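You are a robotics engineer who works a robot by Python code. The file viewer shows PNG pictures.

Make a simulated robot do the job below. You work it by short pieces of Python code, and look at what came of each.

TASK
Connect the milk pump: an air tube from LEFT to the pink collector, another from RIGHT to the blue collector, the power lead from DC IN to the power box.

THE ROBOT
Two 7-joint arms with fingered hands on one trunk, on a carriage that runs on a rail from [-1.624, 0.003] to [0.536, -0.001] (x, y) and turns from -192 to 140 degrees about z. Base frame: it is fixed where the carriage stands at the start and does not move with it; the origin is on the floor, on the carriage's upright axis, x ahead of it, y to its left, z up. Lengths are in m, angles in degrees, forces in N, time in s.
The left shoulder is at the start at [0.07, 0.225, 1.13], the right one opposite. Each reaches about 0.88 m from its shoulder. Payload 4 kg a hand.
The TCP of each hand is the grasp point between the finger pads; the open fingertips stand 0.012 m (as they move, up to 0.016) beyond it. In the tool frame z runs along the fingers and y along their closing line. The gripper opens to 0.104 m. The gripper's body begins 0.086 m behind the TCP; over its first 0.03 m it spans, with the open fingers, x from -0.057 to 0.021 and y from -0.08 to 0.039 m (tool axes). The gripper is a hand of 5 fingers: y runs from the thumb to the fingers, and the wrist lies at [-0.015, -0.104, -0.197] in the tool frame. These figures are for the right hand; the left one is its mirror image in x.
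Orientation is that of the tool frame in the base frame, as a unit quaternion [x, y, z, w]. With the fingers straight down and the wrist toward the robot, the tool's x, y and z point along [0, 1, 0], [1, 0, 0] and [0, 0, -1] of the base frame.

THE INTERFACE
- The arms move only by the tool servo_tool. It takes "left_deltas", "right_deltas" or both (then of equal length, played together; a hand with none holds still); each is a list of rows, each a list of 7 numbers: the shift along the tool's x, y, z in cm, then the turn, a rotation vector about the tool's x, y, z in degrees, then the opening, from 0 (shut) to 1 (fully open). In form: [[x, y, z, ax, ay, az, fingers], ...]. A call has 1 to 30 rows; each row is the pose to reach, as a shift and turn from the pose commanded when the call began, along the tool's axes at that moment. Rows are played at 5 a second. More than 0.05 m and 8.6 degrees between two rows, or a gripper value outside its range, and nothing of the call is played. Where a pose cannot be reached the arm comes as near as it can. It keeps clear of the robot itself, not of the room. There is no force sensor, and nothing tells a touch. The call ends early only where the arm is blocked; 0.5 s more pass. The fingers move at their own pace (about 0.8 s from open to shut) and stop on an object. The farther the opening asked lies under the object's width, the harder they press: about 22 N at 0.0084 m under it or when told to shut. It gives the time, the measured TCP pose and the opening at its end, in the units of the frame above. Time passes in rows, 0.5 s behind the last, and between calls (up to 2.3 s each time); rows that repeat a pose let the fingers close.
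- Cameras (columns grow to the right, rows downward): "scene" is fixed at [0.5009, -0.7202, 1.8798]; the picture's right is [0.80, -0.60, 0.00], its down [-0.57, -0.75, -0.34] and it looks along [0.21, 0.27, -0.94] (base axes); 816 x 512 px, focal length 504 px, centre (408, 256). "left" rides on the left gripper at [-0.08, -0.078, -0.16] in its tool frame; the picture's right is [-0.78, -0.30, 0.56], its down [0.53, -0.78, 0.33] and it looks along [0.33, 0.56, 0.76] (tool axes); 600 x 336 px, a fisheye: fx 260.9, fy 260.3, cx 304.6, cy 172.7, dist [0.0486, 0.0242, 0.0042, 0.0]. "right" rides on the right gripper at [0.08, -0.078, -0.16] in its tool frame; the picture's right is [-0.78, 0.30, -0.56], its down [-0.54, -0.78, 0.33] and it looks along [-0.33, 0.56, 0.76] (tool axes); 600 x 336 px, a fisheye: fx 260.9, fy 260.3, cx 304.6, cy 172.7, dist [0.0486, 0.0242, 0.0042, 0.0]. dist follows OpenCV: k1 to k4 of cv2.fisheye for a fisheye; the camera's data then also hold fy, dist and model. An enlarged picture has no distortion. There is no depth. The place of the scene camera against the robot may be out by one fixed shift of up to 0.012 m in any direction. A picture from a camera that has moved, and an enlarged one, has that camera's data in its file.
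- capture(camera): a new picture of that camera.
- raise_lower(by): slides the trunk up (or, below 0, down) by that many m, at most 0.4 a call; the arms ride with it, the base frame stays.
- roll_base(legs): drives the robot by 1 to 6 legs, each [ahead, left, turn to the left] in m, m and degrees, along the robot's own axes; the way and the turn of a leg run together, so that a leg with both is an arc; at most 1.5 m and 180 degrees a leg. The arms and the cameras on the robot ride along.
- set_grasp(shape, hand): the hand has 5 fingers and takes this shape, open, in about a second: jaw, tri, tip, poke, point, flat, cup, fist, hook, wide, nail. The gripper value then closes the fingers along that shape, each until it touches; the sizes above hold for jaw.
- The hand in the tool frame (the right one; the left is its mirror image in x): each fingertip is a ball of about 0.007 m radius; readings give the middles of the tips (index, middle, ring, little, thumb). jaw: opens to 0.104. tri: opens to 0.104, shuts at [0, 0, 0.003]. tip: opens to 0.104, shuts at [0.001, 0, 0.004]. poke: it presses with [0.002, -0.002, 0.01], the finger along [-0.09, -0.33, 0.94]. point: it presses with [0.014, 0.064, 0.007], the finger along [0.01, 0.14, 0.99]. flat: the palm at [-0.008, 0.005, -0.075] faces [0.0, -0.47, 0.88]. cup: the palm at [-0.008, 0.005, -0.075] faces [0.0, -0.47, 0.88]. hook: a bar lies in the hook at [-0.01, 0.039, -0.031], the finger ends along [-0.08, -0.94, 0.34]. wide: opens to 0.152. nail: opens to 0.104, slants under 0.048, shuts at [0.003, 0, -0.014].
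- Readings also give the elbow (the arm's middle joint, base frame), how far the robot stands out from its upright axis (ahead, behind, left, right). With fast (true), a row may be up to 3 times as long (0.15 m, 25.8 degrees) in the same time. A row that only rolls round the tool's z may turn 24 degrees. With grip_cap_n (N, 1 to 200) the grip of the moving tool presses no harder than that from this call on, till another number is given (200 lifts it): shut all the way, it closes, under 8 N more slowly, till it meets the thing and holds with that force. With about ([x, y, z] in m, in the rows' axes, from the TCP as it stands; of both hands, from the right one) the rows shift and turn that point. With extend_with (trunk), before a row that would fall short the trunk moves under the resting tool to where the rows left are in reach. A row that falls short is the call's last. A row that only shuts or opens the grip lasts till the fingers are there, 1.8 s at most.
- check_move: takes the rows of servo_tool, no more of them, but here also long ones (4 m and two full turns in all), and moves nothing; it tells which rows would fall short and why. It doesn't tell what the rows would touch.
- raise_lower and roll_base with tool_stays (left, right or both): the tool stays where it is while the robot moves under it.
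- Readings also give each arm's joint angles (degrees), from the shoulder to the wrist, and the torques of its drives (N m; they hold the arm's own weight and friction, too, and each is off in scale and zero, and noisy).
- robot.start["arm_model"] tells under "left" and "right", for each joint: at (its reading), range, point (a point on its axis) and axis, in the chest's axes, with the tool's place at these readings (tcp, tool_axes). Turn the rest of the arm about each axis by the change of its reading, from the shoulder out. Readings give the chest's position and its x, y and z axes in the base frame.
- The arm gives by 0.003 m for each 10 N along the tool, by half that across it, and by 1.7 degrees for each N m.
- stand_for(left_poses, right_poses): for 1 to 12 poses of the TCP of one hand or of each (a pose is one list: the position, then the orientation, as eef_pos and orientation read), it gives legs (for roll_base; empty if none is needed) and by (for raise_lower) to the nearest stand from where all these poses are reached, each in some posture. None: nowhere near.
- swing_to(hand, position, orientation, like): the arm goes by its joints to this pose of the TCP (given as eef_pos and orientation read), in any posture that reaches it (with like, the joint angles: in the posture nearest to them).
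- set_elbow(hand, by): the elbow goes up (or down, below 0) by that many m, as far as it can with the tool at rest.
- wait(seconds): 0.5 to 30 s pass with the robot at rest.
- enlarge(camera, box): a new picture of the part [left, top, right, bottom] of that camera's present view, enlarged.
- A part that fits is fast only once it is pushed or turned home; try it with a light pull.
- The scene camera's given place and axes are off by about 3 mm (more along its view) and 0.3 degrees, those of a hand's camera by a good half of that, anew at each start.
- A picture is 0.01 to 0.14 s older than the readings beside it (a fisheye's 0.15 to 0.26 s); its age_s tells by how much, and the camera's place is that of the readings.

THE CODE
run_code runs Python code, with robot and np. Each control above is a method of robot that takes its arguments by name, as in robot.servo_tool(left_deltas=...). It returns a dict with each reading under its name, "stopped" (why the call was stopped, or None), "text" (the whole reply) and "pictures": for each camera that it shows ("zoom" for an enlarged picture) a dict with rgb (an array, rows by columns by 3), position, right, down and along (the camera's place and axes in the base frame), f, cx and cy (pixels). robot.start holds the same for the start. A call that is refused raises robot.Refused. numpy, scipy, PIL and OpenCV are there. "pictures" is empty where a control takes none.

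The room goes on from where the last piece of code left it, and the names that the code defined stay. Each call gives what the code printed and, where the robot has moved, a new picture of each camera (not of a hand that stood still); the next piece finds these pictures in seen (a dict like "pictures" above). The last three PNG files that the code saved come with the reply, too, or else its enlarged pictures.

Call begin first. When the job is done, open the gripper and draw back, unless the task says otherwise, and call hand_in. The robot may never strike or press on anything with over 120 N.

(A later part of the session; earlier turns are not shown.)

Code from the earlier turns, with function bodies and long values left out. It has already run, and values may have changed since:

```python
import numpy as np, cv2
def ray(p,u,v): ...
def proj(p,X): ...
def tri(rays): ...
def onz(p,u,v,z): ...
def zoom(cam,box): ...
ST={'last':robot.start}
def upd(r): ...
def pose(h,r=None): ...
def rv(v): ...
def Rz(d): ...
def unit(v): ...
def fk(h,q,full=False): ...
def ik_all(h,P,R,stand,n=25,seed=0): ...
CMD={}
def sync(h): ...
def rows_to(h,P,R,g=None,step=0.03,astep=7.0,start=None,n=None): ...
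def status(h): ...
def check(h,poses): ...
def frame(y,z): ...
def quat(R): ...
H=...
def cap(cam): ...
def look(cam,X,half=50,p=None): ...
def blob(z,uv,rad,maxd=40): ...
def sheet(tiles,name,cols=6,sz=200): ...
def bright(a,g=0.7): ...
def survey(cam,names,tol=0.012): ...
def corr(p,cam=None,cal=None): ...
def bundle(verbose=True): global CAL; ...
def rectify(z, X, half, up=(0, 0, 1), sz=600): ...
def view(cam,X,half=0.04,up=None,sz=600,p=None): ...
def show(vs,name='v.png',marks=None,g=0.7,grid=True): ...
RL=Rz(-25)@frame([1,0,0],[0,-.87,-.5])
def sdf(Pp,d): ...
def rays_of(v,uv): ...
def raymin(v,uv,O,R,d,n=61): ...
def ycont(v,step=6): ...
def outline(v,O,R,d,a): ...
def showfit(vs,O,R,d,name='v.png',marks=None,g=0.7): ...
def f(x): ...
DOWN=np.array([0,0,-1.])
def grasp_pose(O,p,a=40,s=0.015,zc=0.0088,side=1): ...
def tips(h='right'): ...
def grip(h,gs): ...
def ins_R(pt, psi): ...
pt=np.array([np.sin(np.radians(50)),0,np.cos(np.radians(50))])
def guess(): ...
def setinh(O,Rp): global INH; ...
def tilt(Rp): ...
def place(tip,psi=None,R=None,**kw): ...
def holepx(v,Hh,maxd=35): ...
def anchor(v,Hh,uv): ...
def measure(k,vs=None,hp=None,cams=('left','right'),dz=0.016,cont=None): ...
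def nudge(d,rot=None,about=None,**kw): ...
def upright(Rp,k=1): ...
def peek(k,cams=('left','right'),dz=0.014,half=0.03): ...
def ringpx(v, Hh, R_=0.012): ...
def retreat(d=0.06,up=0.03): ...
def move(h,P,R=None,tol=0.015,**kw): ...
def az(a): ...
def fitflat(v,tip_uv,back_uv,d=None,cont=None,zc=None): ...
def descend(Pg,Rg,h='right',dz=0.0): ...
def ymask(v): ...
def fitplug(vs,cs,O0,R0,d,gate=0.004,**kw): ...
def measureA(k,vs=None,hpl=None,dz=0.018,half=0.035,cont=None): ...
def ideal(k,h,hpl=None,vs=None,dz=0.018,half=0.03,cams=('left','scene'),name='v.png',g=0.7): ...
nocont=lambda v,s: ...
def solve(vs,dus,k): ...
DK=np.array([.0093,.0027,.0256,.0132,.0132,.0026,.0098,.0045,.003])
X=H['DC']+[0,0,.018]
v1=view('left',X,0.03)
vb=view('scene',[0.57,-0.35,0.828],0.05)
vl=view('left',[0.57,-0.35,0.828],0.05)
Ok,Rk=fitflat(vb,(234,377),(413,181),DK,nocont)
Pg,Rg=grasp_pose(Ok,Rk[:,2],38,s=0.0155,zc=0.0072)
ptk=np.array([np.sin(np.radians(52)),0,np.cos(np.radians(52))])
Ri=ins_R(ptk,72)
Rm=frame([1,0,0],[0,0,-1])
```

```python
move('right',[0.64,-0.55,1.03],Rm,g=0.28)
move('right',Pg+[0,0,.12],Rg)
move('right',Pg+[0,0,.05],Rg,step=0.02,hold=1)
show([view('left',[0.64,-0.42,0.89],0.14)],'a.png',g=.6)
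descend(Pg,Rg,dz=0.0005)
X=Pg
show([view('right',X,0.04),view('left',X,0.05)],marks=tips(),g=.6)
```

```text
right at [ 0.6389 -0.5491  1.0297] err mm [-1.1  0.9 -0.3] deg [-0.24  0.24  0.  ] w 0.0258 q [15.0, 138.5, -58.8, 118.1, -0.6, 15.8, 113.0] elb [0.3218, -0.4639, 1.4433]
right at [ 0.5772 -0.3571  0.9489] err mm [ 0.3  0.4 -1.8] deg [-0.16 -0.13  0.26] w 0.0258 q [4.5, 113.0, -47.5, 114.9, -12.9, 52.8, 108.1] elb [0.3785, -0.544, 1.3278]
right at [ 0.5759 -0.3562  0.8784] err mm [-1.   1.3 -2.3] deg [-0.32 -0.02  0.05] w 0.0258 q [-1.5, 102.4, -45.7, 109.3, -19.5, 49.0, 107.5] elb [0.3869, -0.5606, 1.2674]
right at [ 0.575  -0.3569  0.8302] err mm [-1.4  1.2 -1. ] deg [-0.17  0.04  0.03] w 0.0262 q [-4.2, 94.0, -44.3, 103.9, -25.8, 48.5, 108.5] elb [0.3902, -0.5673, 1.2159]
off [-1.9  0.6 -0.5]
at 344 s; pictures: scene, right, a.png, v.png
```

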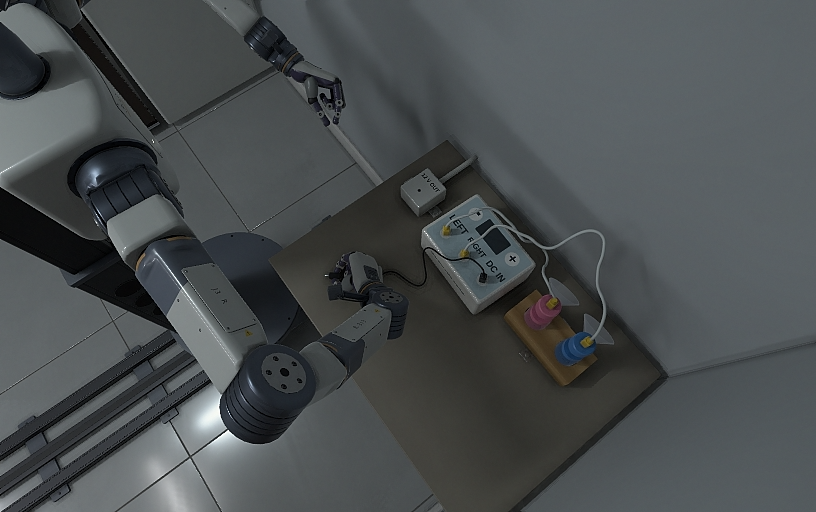

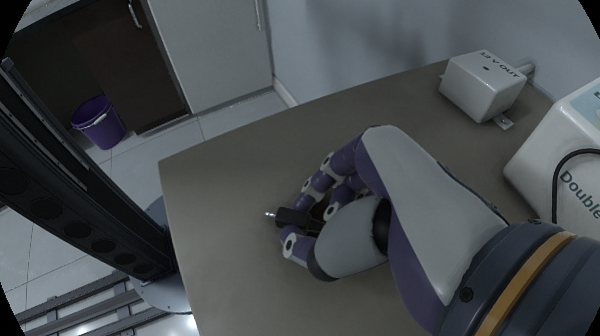

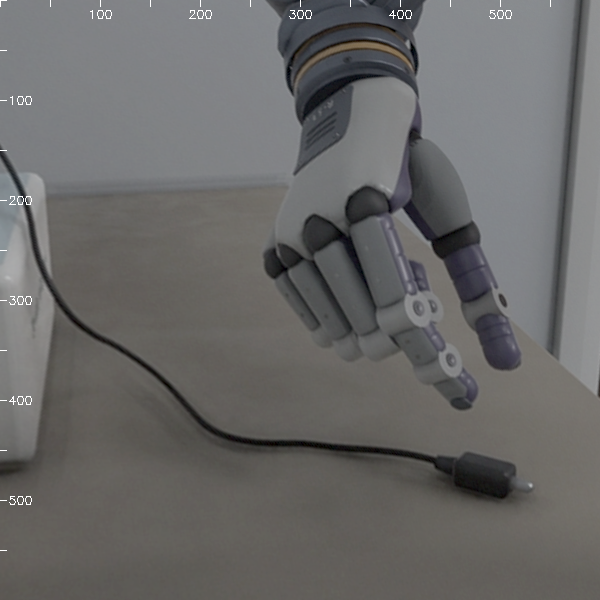

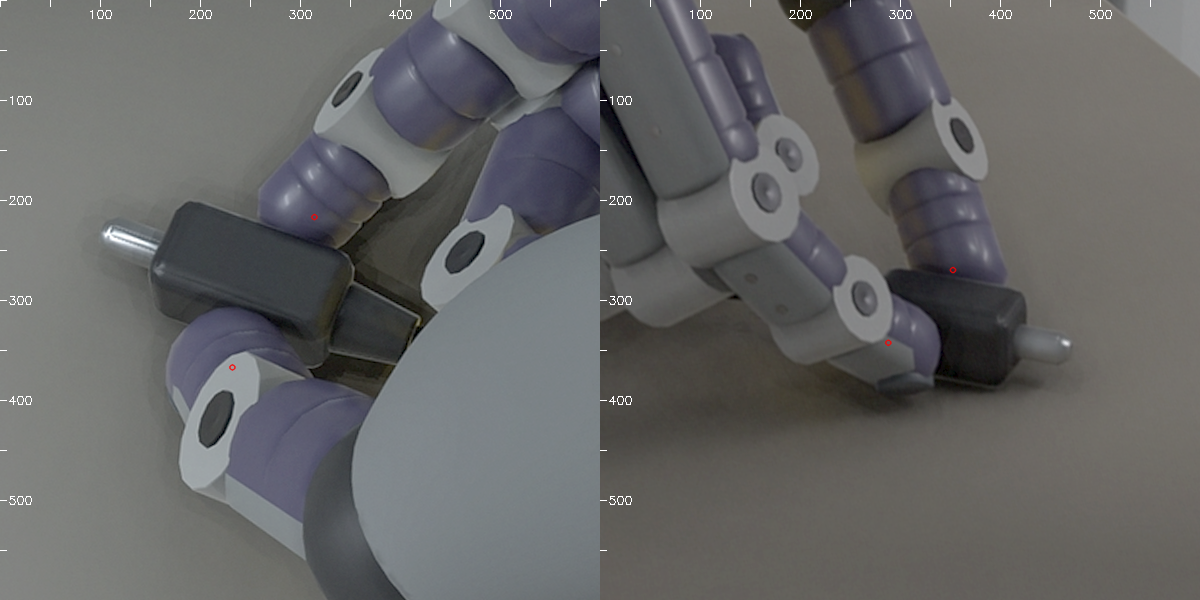

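```python
print(ST['last']['right_fingertips'],ST['last']['right_width'])
move('right',CMD['right'][0]+[0.0005,0,-0.0004],step=0.002,quiet=True)
grip('right',[.2,.15,.11,.06,0,0])
P0=CMD['right'][0].copy()
move('right',P0+[0,0,0.03],step=0.006,hold=1)
print(ST['last']['right_fingertips'])
va=[view(c,pose('right')[0],0.04) for c in ('right','left')];show(va,'a.png',g=.6)
```

```text
[[0.0009, 0.0138, 0.0013], [-0.0091, -0.0037, -0.0502], [-0.0249, -0.0066, -0.0591], [-0.0361, -0.0081, -0.0658], [0.0027, -0.0116, 0.0007]] 0.0262
w 0.0156 [0.0008, 0.0125, 0.0029] [0.0011, -0.011, 0.0012] [0.5767, -0.3554, 0.83]
right at [ 0.577  -0.3571  0.8592] err mm [ 0.1  1.  -1.6] deg [-0.19 -0.11  0.16] w 0.0147 q [-3.1, 98.9, -44.7, 107.0, -22.1, 48.7, 107.9] elb [0.3888, -0.5626, 1.2433]
[[0.0008, 0.0125, 0.0029], [-0.0089, -0.0015, -0.0587], [-0.0247, -0.0046, -0.0656], [-0.0376, -0.0052, -0.0712], [0.0006, -0.0119, 0.002]]
at 348 s; pictures: scene, right, a.png
```

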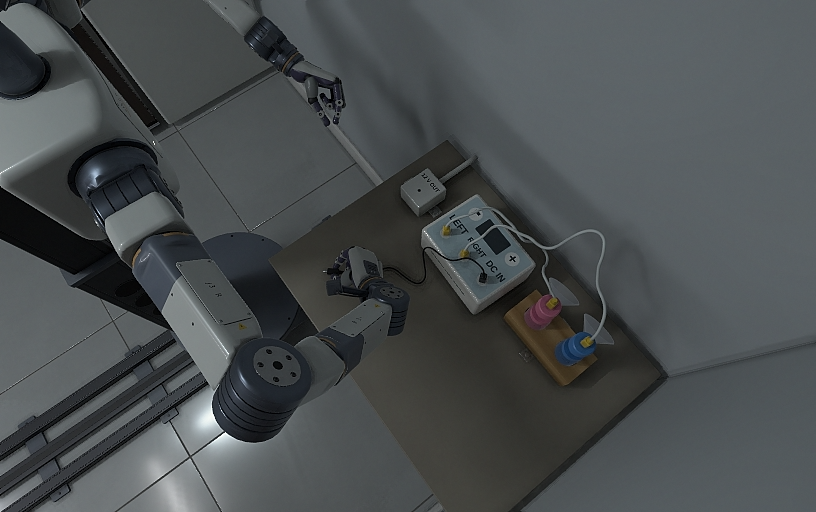

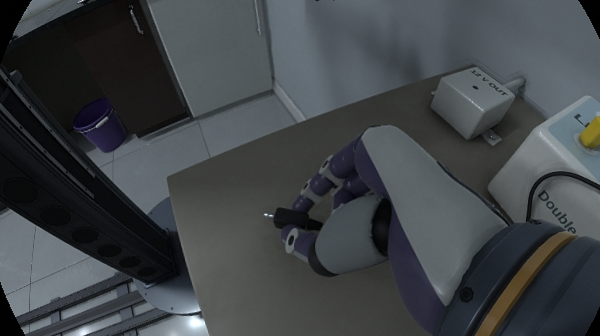

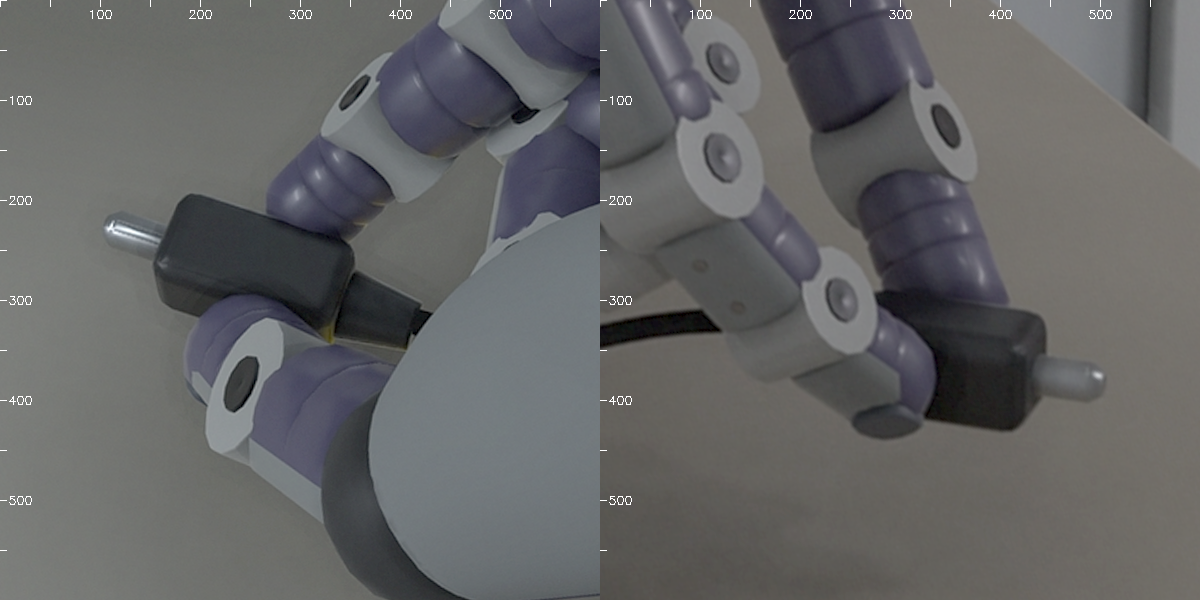

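```python
move('right',[0.66,-0.32,0.94],step=0.015)
move('right',[0.77,-0.30,0.965],Ri,step=0.012,astep=5,hold=2)
X=pose('right')[0]
vs=[view('left',X,0.04),view('right',X,0.04)]
INH=(np.array([0,0,.0025])+ptk*0.016,frame([0,1,0],ptk))
showfit(vs,*guess(),DK,g=.6)
show([view('left',[0.78,-0.38,0.93],0.14),view('scene',[0.78,-0.42,0.93],0.18)],'a.png',g=.6)
```

```text
right at [ 0.6606 -0.316   0.9377] err mm [ 0.6  4.  -2.3] deg [-0.15 -0.01  0.17] w 0.0148 q [1.2, 89.3, -22.5, 108.1, -42.1, 58.6, 141.3] elb [0.3933, -0.5665, 1.197]
right at [ 0.7705 -0.2992  0.9645] err mm [ 0.5  0.8 -0.5] deg [-0.11  0.39  0.24] w 0.014 q [73.4, 93.0, -95.4, 137.9, -155.1, 24.2, 172.3] elb [0.3734, -0.5687, 1.189]
at 356 s; pictures: scene, right, v.png, a.png
```

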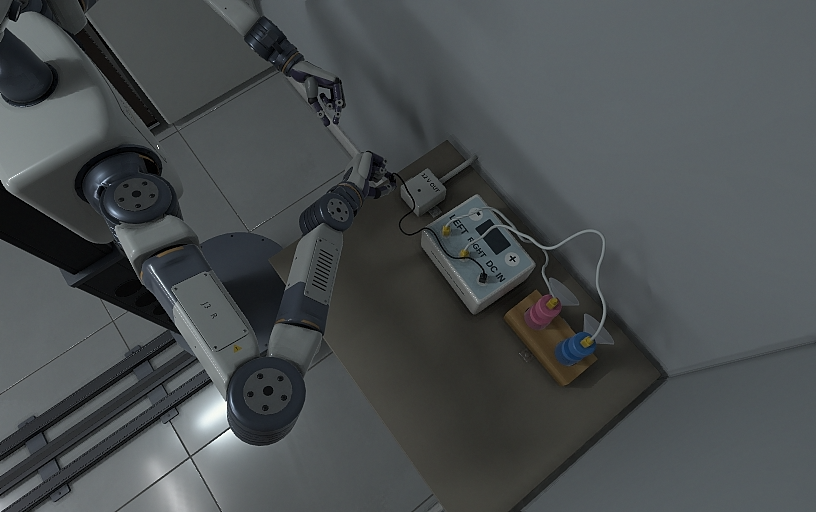

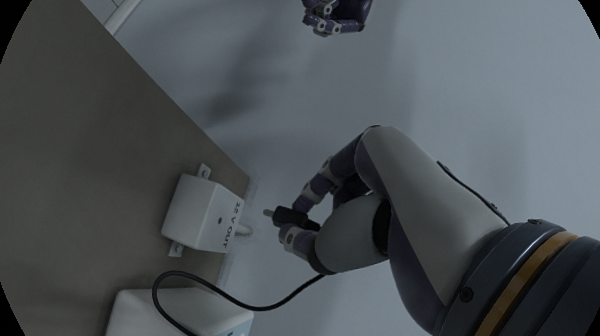

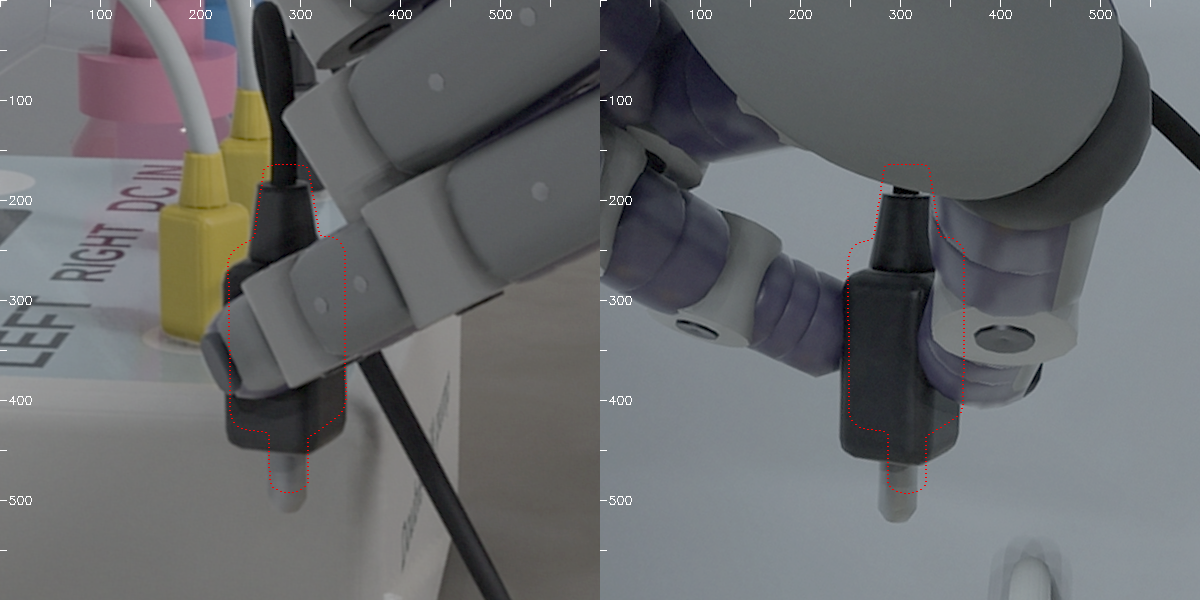

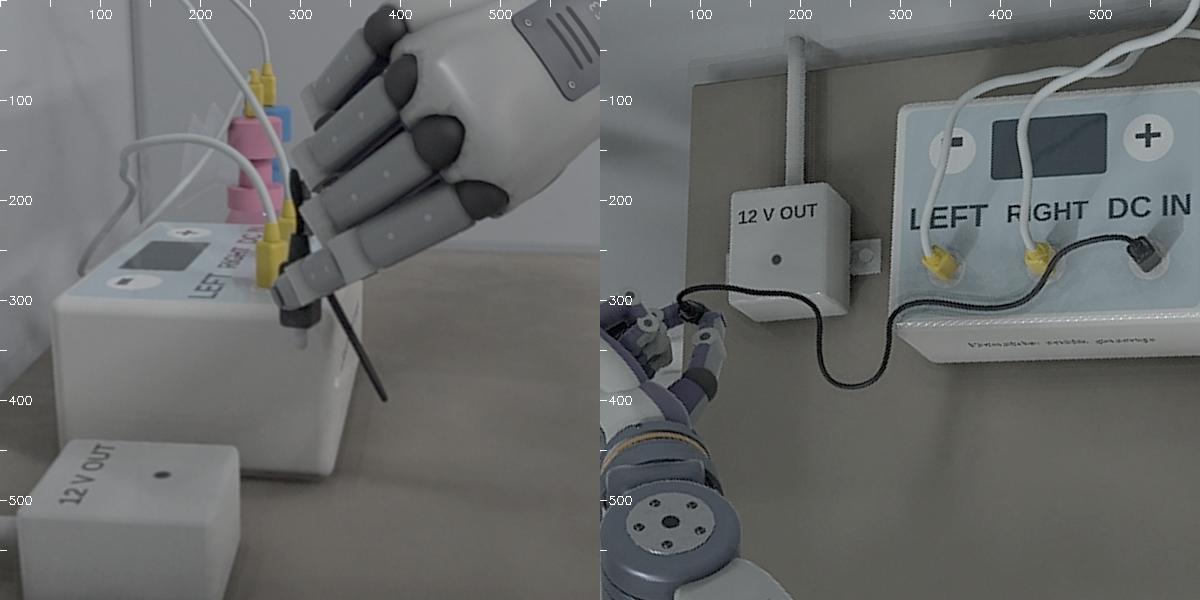

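```python
O0,R0=guess();setinh(O0+[0.0003,0.0008,-0.0033],R0)
Rn=ins_R(INH[1][:,2],86)
check('right',[(H['12V']+[-0.02,0.005,.07],Rn),(H['12V']+[0,0,.04],Rn),(H['12V']+[0,0,.008],Rn)])
place(H['12V']+[-0.02,0.005,.045],86,step=0.01,astep=4)
place(H['12V']+[0,0,.012],step=0.007,hold=2)
ideal('12V',0.012,dz=0.022,half=0.035,g=.6,cams=('left','right'))
```

```text
every row is in reach
right fingertips at the last pose, as now bent (base frame): [[0.835, -0.304, 0.874], [0.791, -0.315, 0.919], [0.797, -0.317, 0.936], [0.799, -0.318, 0.949], [0.833, -0.327, 0.872]]
right at [ 0.8107 -0.3117  0.945 ] err mm [-0.1  0.5 -1. ] deg [-0.24  0.16 -0.2 ] w 0.0141 q [70.6, 88.7, -92.3, 122.5, -86.9, 12.4, 98.0] elb [0.399, -0.5646, 1.1792]
right at [ 0.831  -0.3178  0.9104] err mm [ 0.2 -0.6 -2.6] deg [-0.39  0.27 -0.15] w 0.0141 q [66.9, 84.0, -92.7, 116.0, -76.7, 9.1, 85.5] elb [0.4263, -0.561, 1.1674]
left hole px [297.9 477.5] right [-0.97 -0.24  0.  ]
right hole px [284.  475.8] right [ 0.32 -0.95  0.  ]
at 359 s; pictures: scene, right, v.png
```

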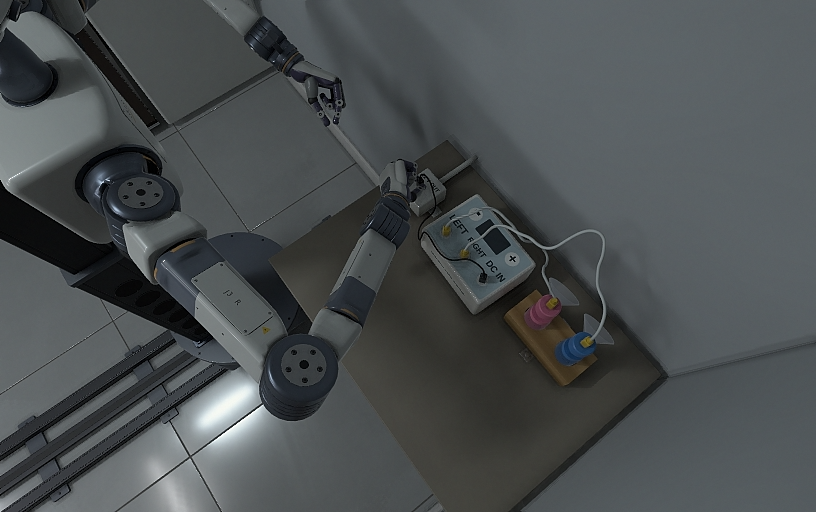

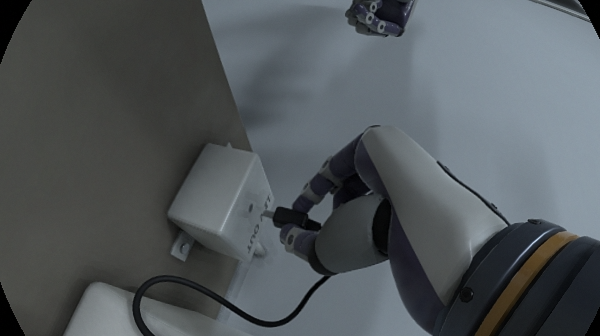

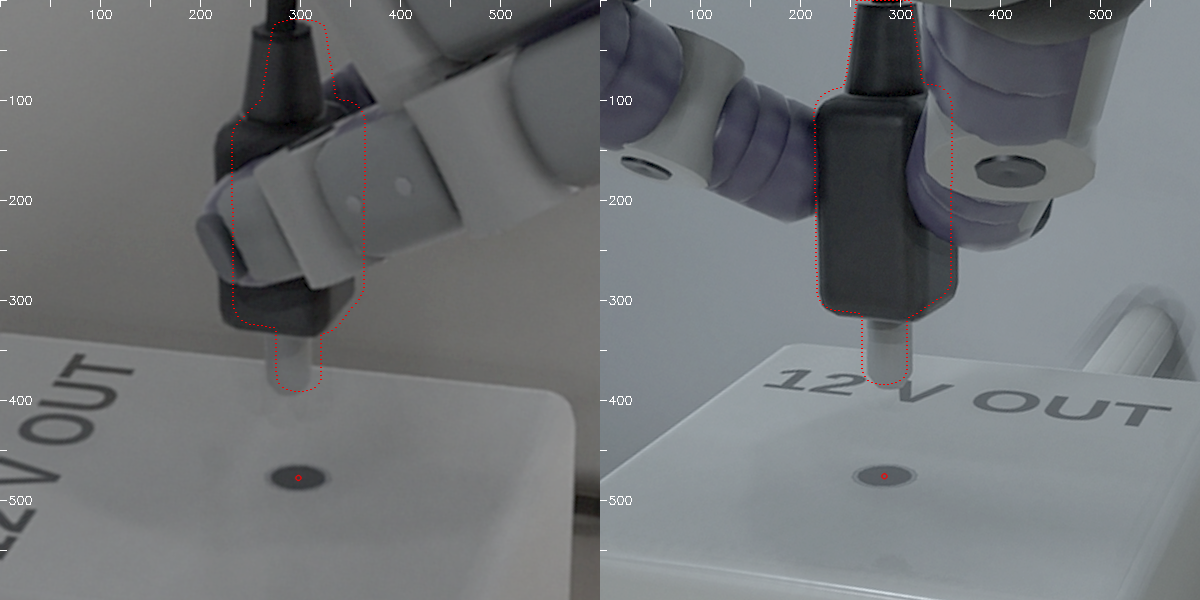

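```python
e=solve(ST['vs'],[-9,6],'12V')
nudge(-e+[0,0,-0.0082],np.cross(unit([-0.015,-0.005,-1]),DOWN),step=0.003)
ideal('12V',0.003,dz=0.018,half=0.03,g=.6,cams=('left','right'))
```

```text
e mm [ 1.2  -0.36  0.  ]
right at [ 0.8286 -0.316   0.9029] err mm [-0.5  1.  -1.8] deg [-0.24  0.34 -0.05] w 0.014 q [65.0, 83.7, -92.6, 115.8, -73.3, 6.8, 80.9] elb [0.4258, -0.5611, 1.1681]
left hole px [298.3 470.7] right [-0.97 -0.24  0.  ]
right hole px [277.9 473.5] right [ 0.31 -0.95  0.  ]
at 361 s; pictures: scene, right, v.png
```

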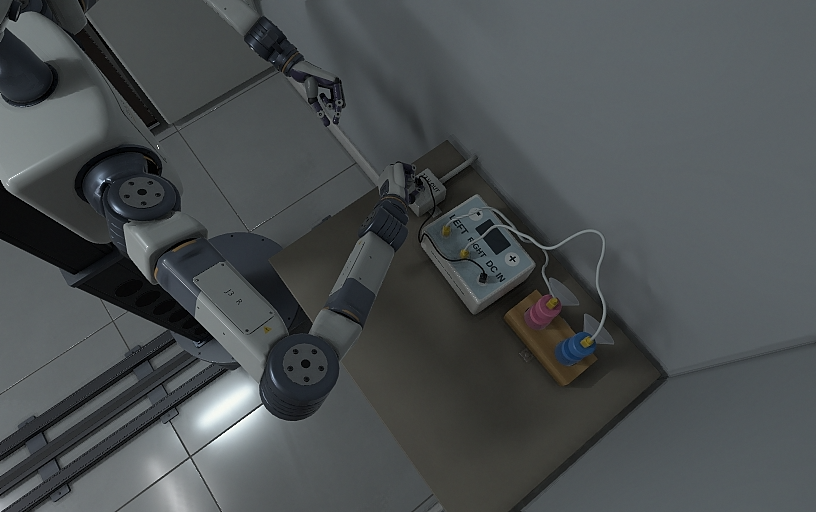

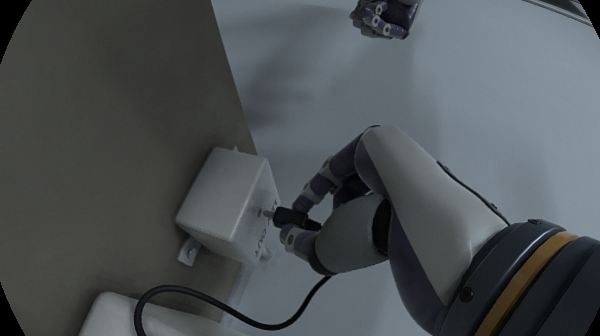

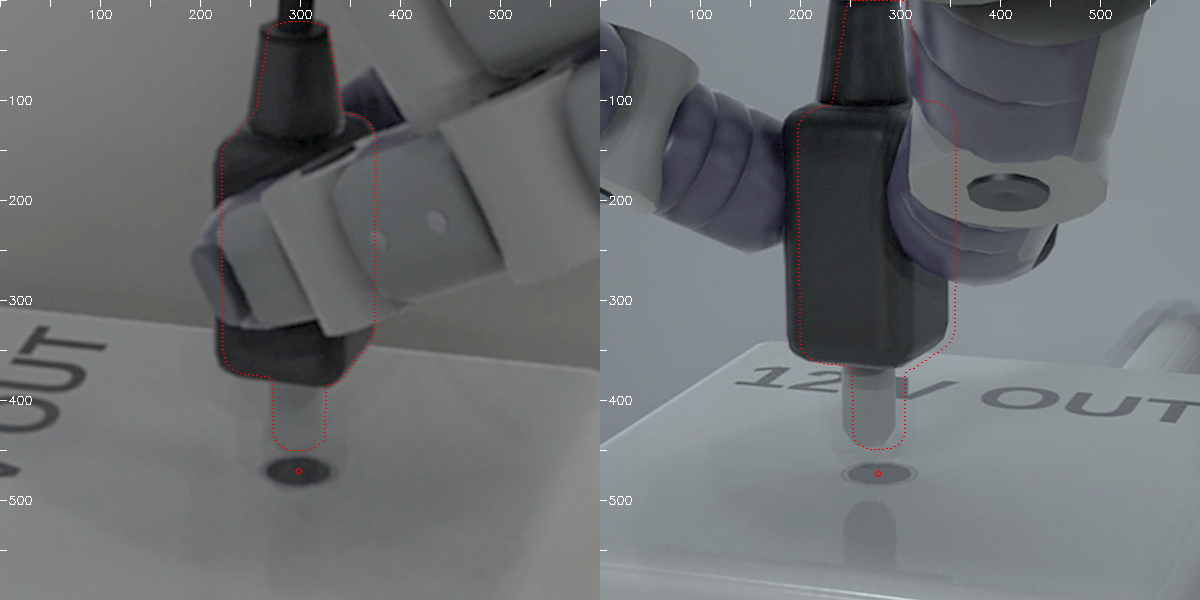

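```python
e=solve(ST['vs'],[-3,-9],'12V')
nudge(-e*0.9+[0,0,-0.0012],step=0.002)
ideal('12V',0.002,dz=0.018,half=0.03,g=.6,cams=('left','right'))
```

```text
e mm [0.07 0.99 0.  ]
right at [ 0.8291 -0.317   0.9013] err mm [ 0.   0.9 -2.2] deg [-0.24  0.34 -0.05] w 0.0145 q [64.2, 83.7, -92.0, 115.6, -71.4, 6.8, 78.8] elb [0.4258, -0.5611, 1.1681]
left hole px [298.7 471.4] right [-0.97 -0.24  0.  ]
right hole px [283.8 473.9] right [ 0.32 -0.95  0.  ]
at 361 s; pictures: scene, v.png
```

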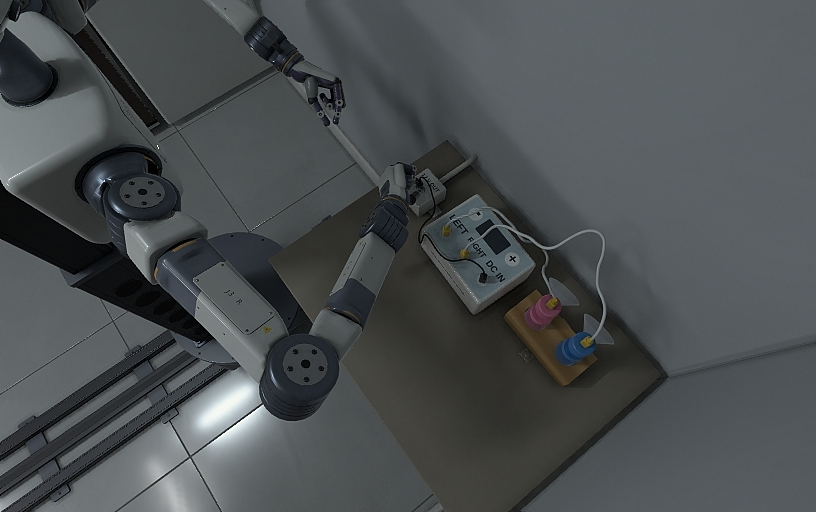

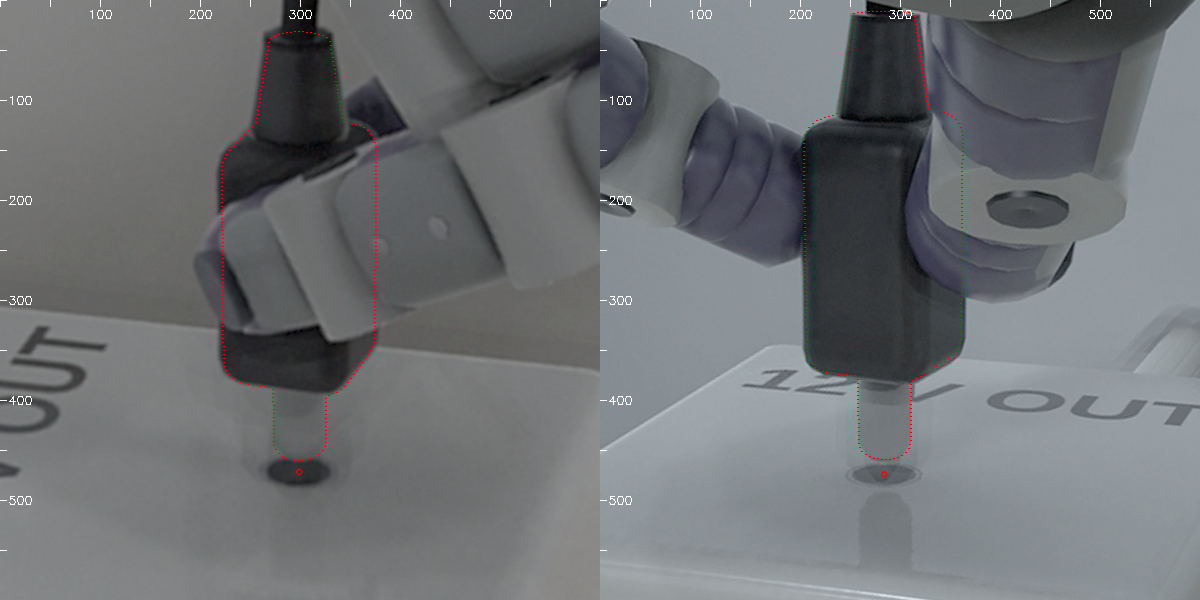

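```python
print(ST['last']['right_joint torques'])
nudge([0,0,-0.004],step=0.0012,hold=0,quiet=True)
nudge([0,-0.0006,-0.005],step=0.0012)
vs=peek('12V',dz=0.018)
```

```text
[8.69, 5.54, 7.04, 1.6, 0.0, -0.71, 0.09]
right at [ 0.8289 -0.3156  0.8939] err mm [-0.2  2.9 -0.6] deg [-0.21 -0.12 -0.15] w 0.0134 q [60.7, 83.4, -89.8, 115.0, -65.6, 5.7, 72.1] elb [0.4237, -0.5608, 1.1608]
[6.14, 6.41, 4.33, 0.84, 0.04, 0.05, 0.18] [0.0021, 0.0118, 0.0035] [0.0004, -0.0095, 0.0023]
at 364 s; pictures: scene, right, v.png
```

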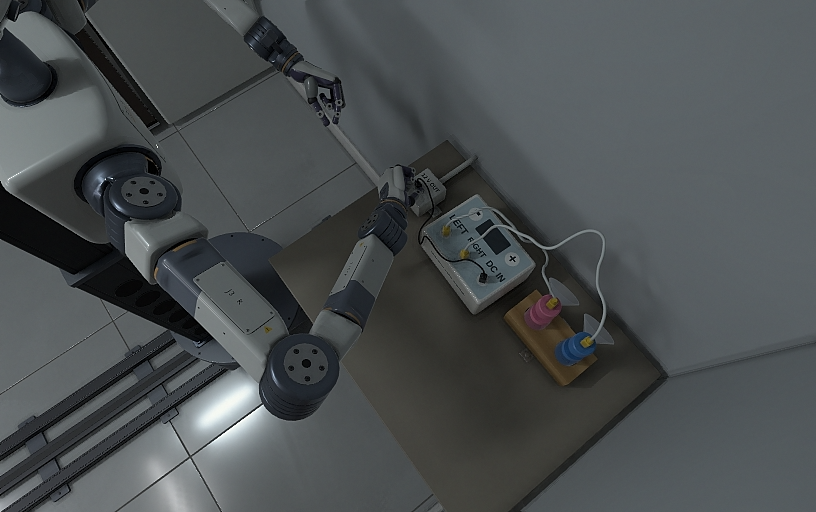

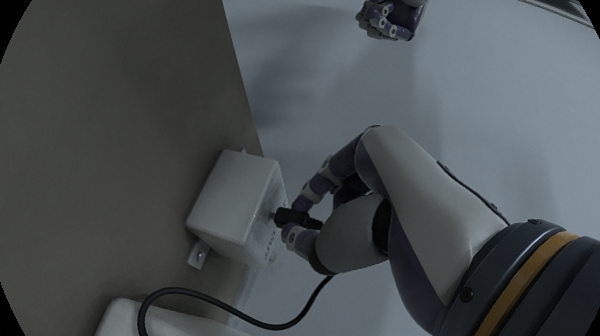

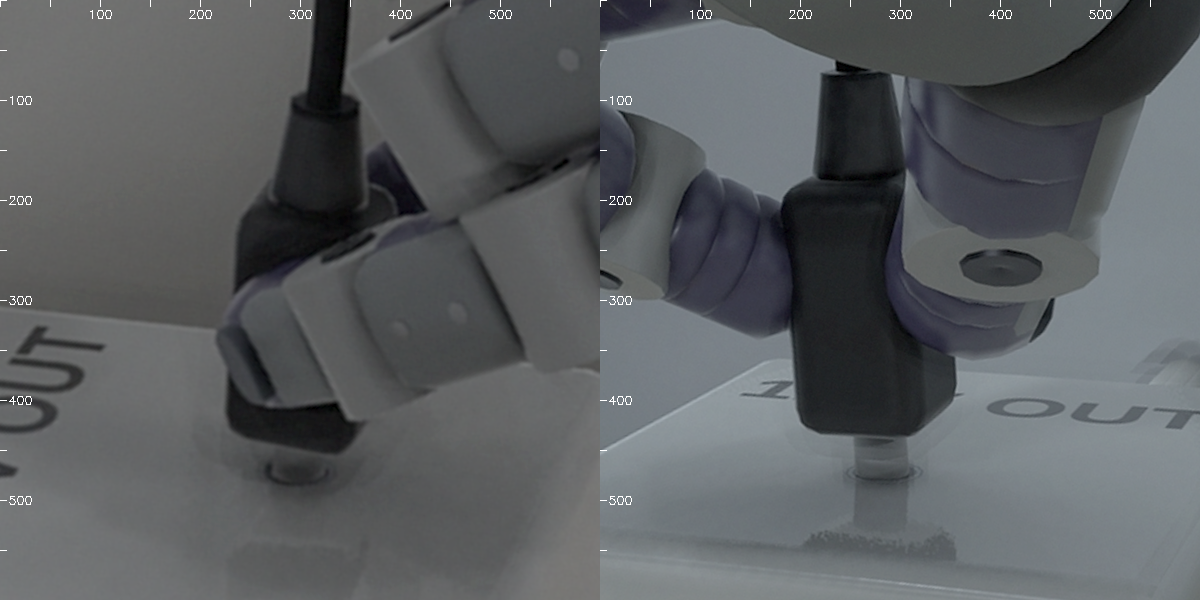

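```python
e=solve(vs,[14,-13],'12V')
nudge(-e*0.9,step=0.001,hold=1)
nudge([0.0002,-0.0004,-0.003],step=0.001)
vs=peek('12V',dz=0.018)
```

```text
e mm [-1.68  0.84  0.  ]
right at [ 0.8289 -0.3175  0.8939] err mm [-1.7  1.8 -0.6] deg [-0.16 -0.17 -0.  ] w 0.0134 q [59.8, 83.2, -88.5, 114.6, -63.6, 6.1, 70.0] elb [0.4268, -0.5625, 1.1602]
right at [ 0.8293 -0.3182  0.8927] err mm [-1.5  1.5  1.2] deg [-0.06 -0.43  0.05] w 0.0133 q [57.7, 83.1, -86.7, 114.3, -60.6, 6.0, 66.6] elb [0.427, -0.5601, 1.162]
[4.09, 6.13, 3.47, -0.63, 0.09, 0.25, 0.1] [0.0021, 0.0118, 0.0035] [0.001, -0.0106, 0.002]
at 366 s; pictures: scene, v.png
```

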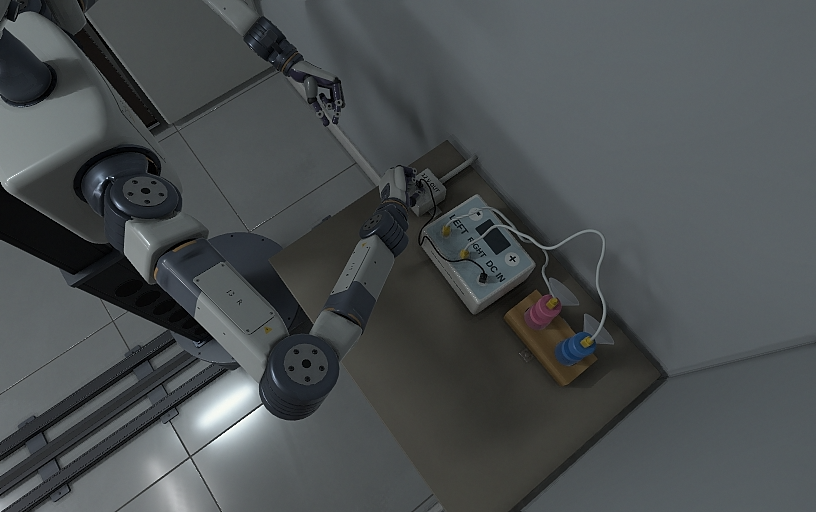

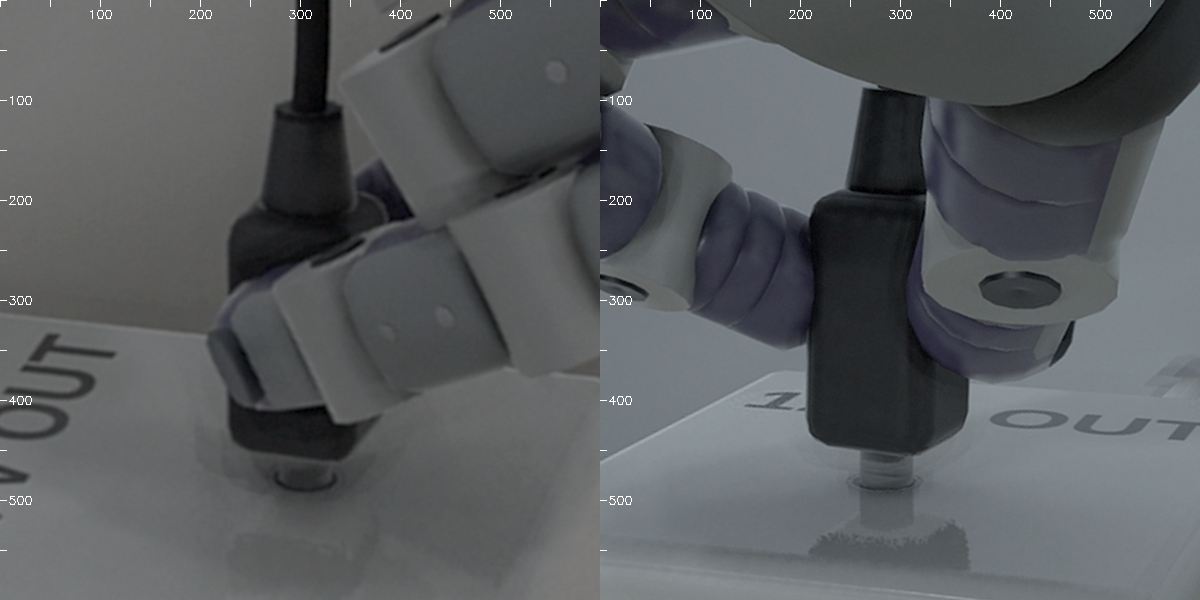

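```python
nudge([0.0005,-0.0005,-0.006],step=0.001)
vs=peek('12V',dz=0.018)
```

```text
right at [ 0.8296 -0.3179  0.8883] err mm [-1.7  2.3  2.8] deg [-0.17 -0.53 -0.  ] w 0.0134 q [55.7, 82.7, -85.2, 113.8, -58.4, 5.7, 64.0] elb [0.4277, -0.565, 1.1591]
[4.15, 7.09, 2.67, -0.97, 0.01, 0.22, 0.18] [0.0008, 0.0123, 0.0033] [0.001, -0.0106, 0.002]
at 368 s; pictures: scene, right, v.png
```

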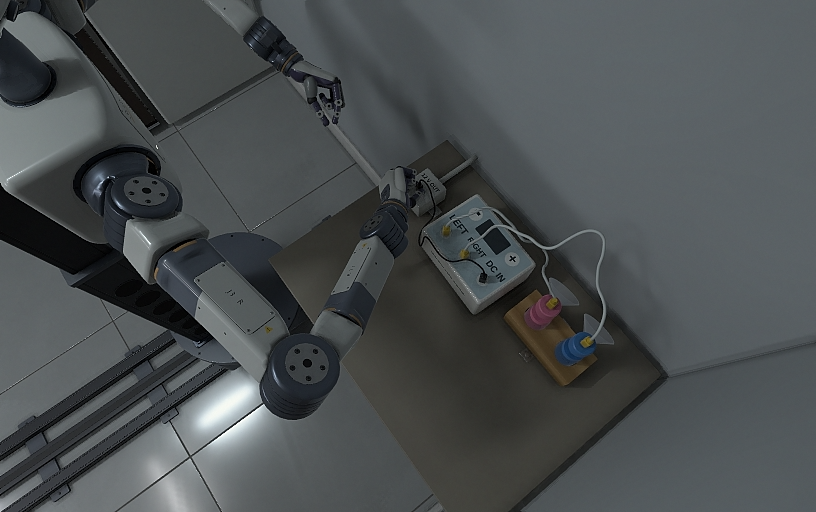

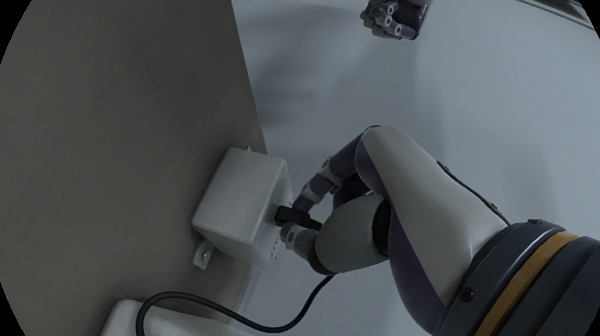

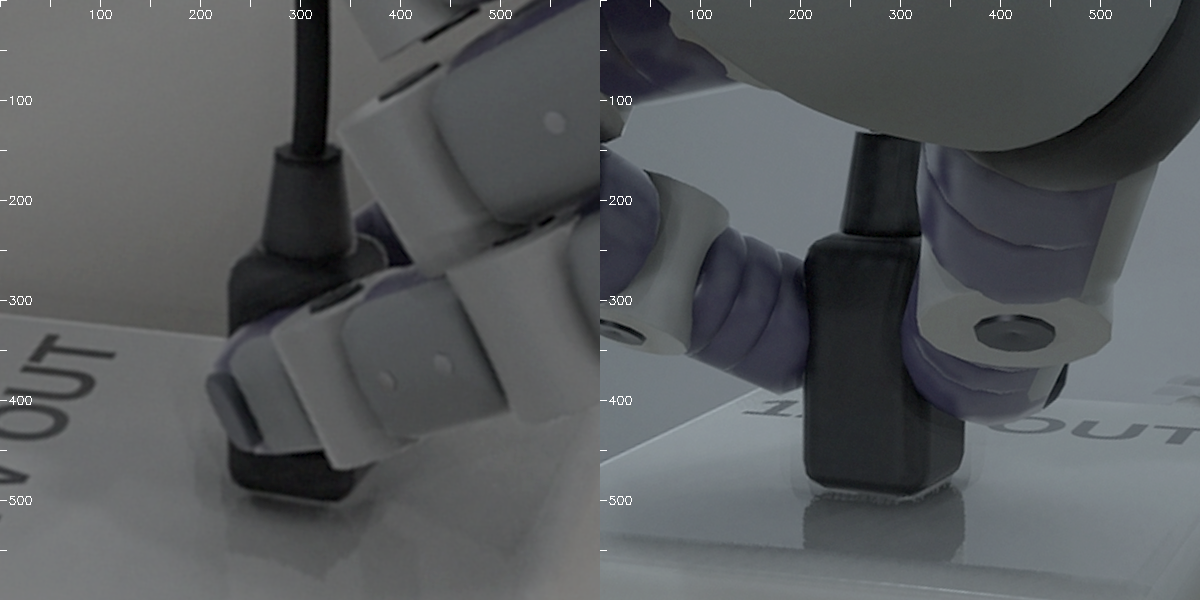

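```python
nudge([0.0003,-0.0005,-0.0035],step=0.001)
v0=peek('12V',dz=0.018)
nudge([-0.0012,0.0018,0.0085],step=0.002,quiet=True)
nudge([0,0,0.0025],step=0.001)
v1=peek('12V',dz=0.018)
nudge([0.0003,-0.0003,-0.0045],step=0.002,hold=1,quiet=True)
grip('right',[.08,.14,.2,.28,.3])
v2=peek('12V',dz=0.018)
retreat(0.06,0.05)
show([v0[1],v1[1],v2[1]],g=.6)
show([view('left',[0.80,-0.38,0.92],0.12),view('scene',[0.80,-0.42,0.93],0.18)],'a.png',g=.6)
```

```text
right at [ 0.8304 -0.3184  0.8875] err mm [-1.2  2.3  5.5] deg [-0.12 -0.69  0.15] w 0.0139 q [53.2, 82.6, -82.9, 113.5, -55.8, 5.7, 60.7] elb [0.4279, -0.5633, 1.1543]
[0.7, 7.93, 0.66, -2.03, 0.09, 0.64, 0.33] [0.0006, 0.0127, 0.0033] [0.0009, -0.0099, 0.0019]
right at [ 0.8301 -0.3176  0.89  ] err mm [-0.3  1.3 -3. ] deg [-0.41 -0.01 -0.  ] w 0.0139 q [59.0, 82.9, -88.2, 114.2, -62.9, 6.0, 69.0] elb [0.4311, -0.5602, 1.161]
[8.91, 6.49, 7.39, 1.3, 0.16, -1.05, -0.08] [0.0009, 0.0122, 0.0027] [0.0024, -0.0101, 0.0034]
w 0.031 [-0.0003, 0.0211, 0.0037] [0.0008, -0.0236, 0.0034] [0.83, -0.3187, 0.886]
[8.53, 6.48, 6.61, 1.73, 0.1, -0.58, 0.03] [-0.0003, 0.0211, 0.0037] [0.0008, -0.0236, 0.0034]
at 377 s; pictures: scene, right, v.png, a.png
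```

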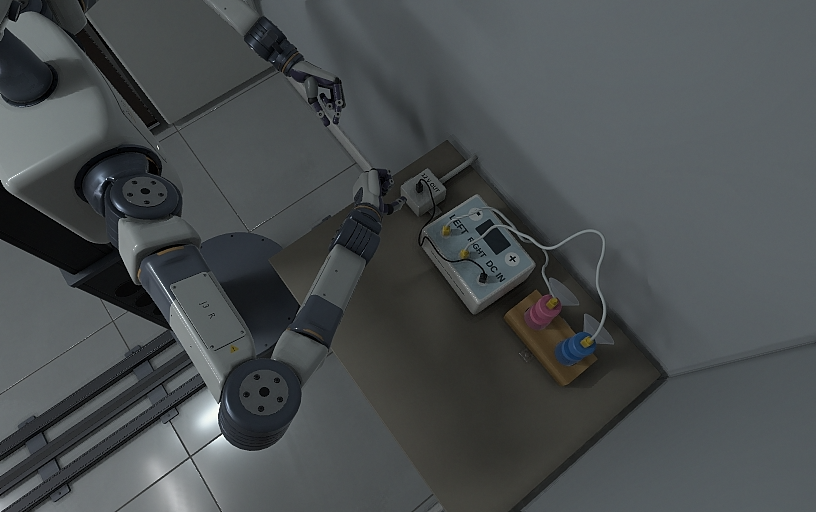

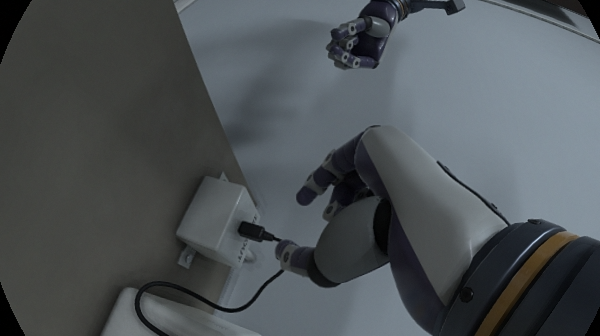

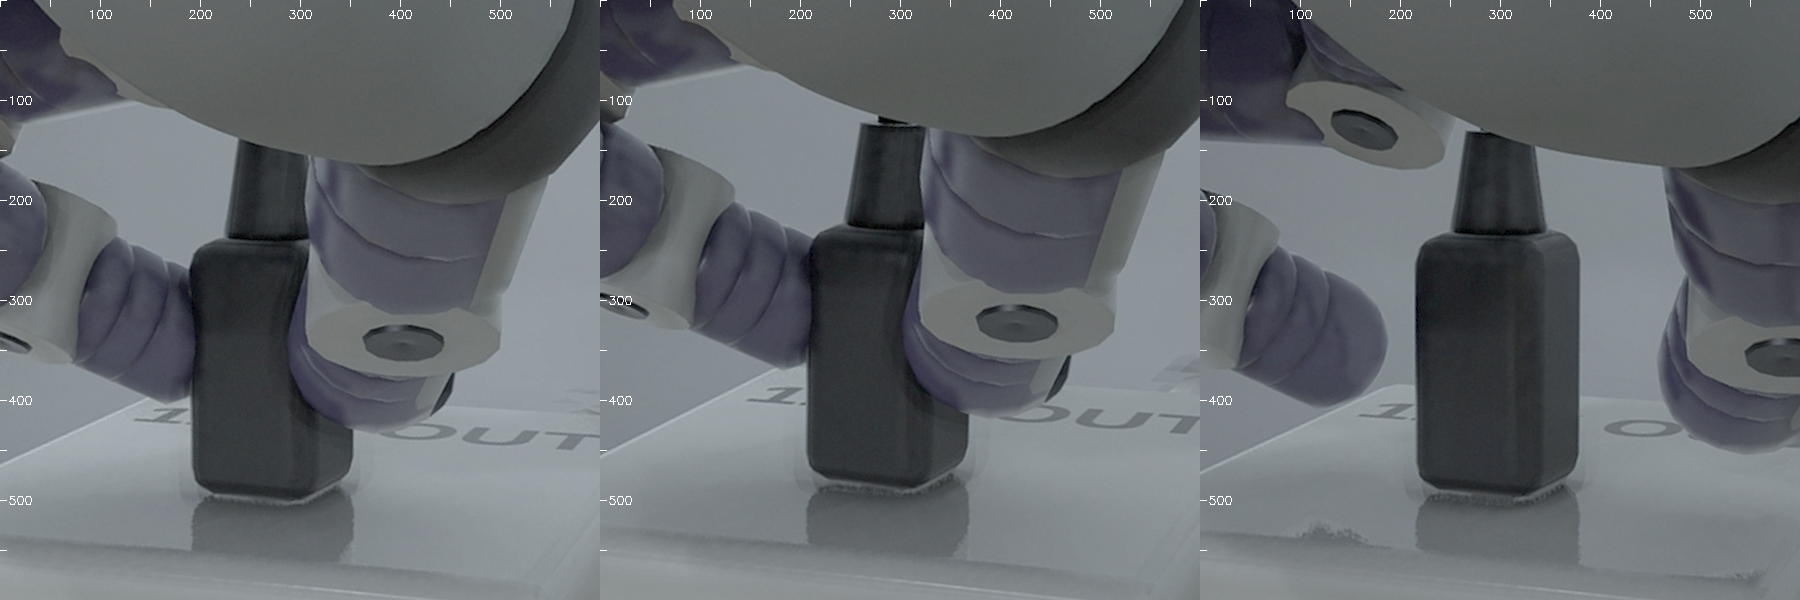

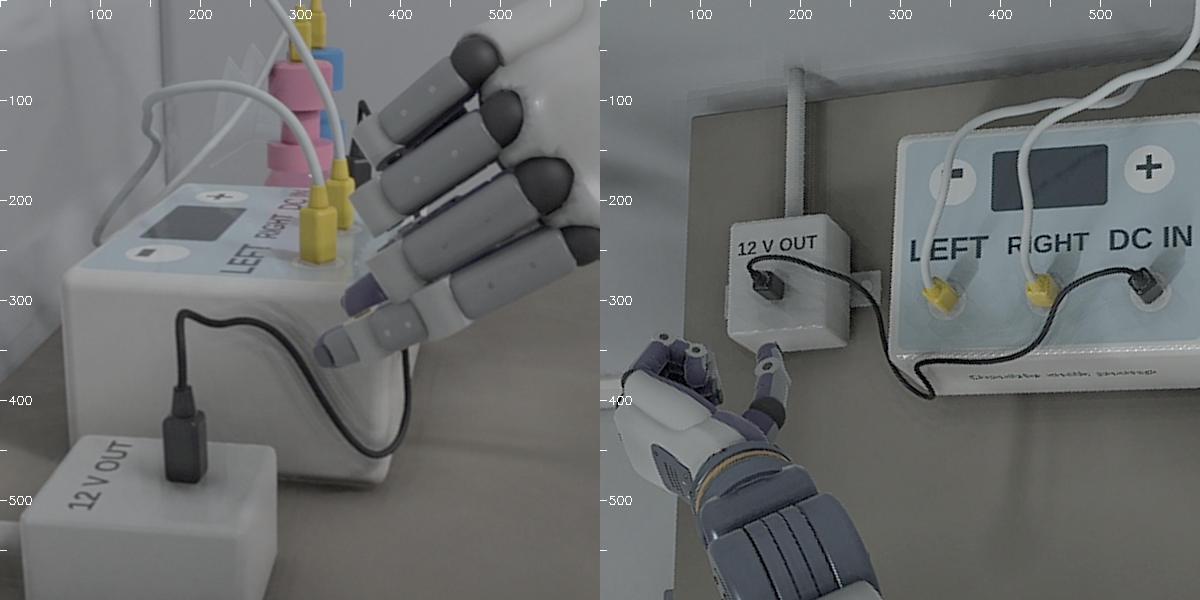

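```python
Ra=ins_R(pt,80)
check('right',[([0.74,-0.36,1.02],Ra),([0.70,-0.50,1.03],Ra),([0.73,-0.70,1.02],Ra)])
move('right',[0.74,-0.36,1.02],Ra,step=0.02)
move('right',[0.70,-0.50,1.03],Ra,step=0.02)
move('right',[0.73,-0.72,1.02],Ra,step=0.02,hold=2)
X=H['pink']+[0,0,.015]
show([view('right',X,0.035),view('scene',X,0.035),view('left',X,0.035)])
```

```text
every row is in reach
right fingertips at the last pose, as now bent (base frame): [[0.736, -0.677, 1.015], [0.699, -0.697, 1.056], [0.703, -0.701, 1.073], [0.705, -0.703, 1.087], [0.727, -0.723, 1.016]]
right at [ 0.7423 -0.3572  1.017 ] err mm [ 2.3  2.8 -3. ] deg [-0.62  0.06  0.21] w 0.0314 q [73.2, 107.7, -85.0, 133.3, -73.7, 21.1, 93.0] elb [0.295, -0.5579, 1.2214]
right at [ 0.6992 -0.4976  1.0273] err mm [-0.8  2.4 -2.7] deg [-0.44 -0.21  0.31] w 0.0314 q [87.9, 119.2, -92.6, 115.1, -41.7, 45.1, 54.5] elb [0.2245, -0.5319, 1.1917]
right at [ 0.7281 -0.718   1.0194] err mm [-1.9  2.  -0.6] deg [-0.27  0.03 -0.  ] w 0.0314 q [88.9, 97.2, -94.8, 54.8, -27.2, 76.5, 29.1] elb [0.3499, -0.5657, 1.1828]
at 384 s; pictures: scene, right, v.png
```

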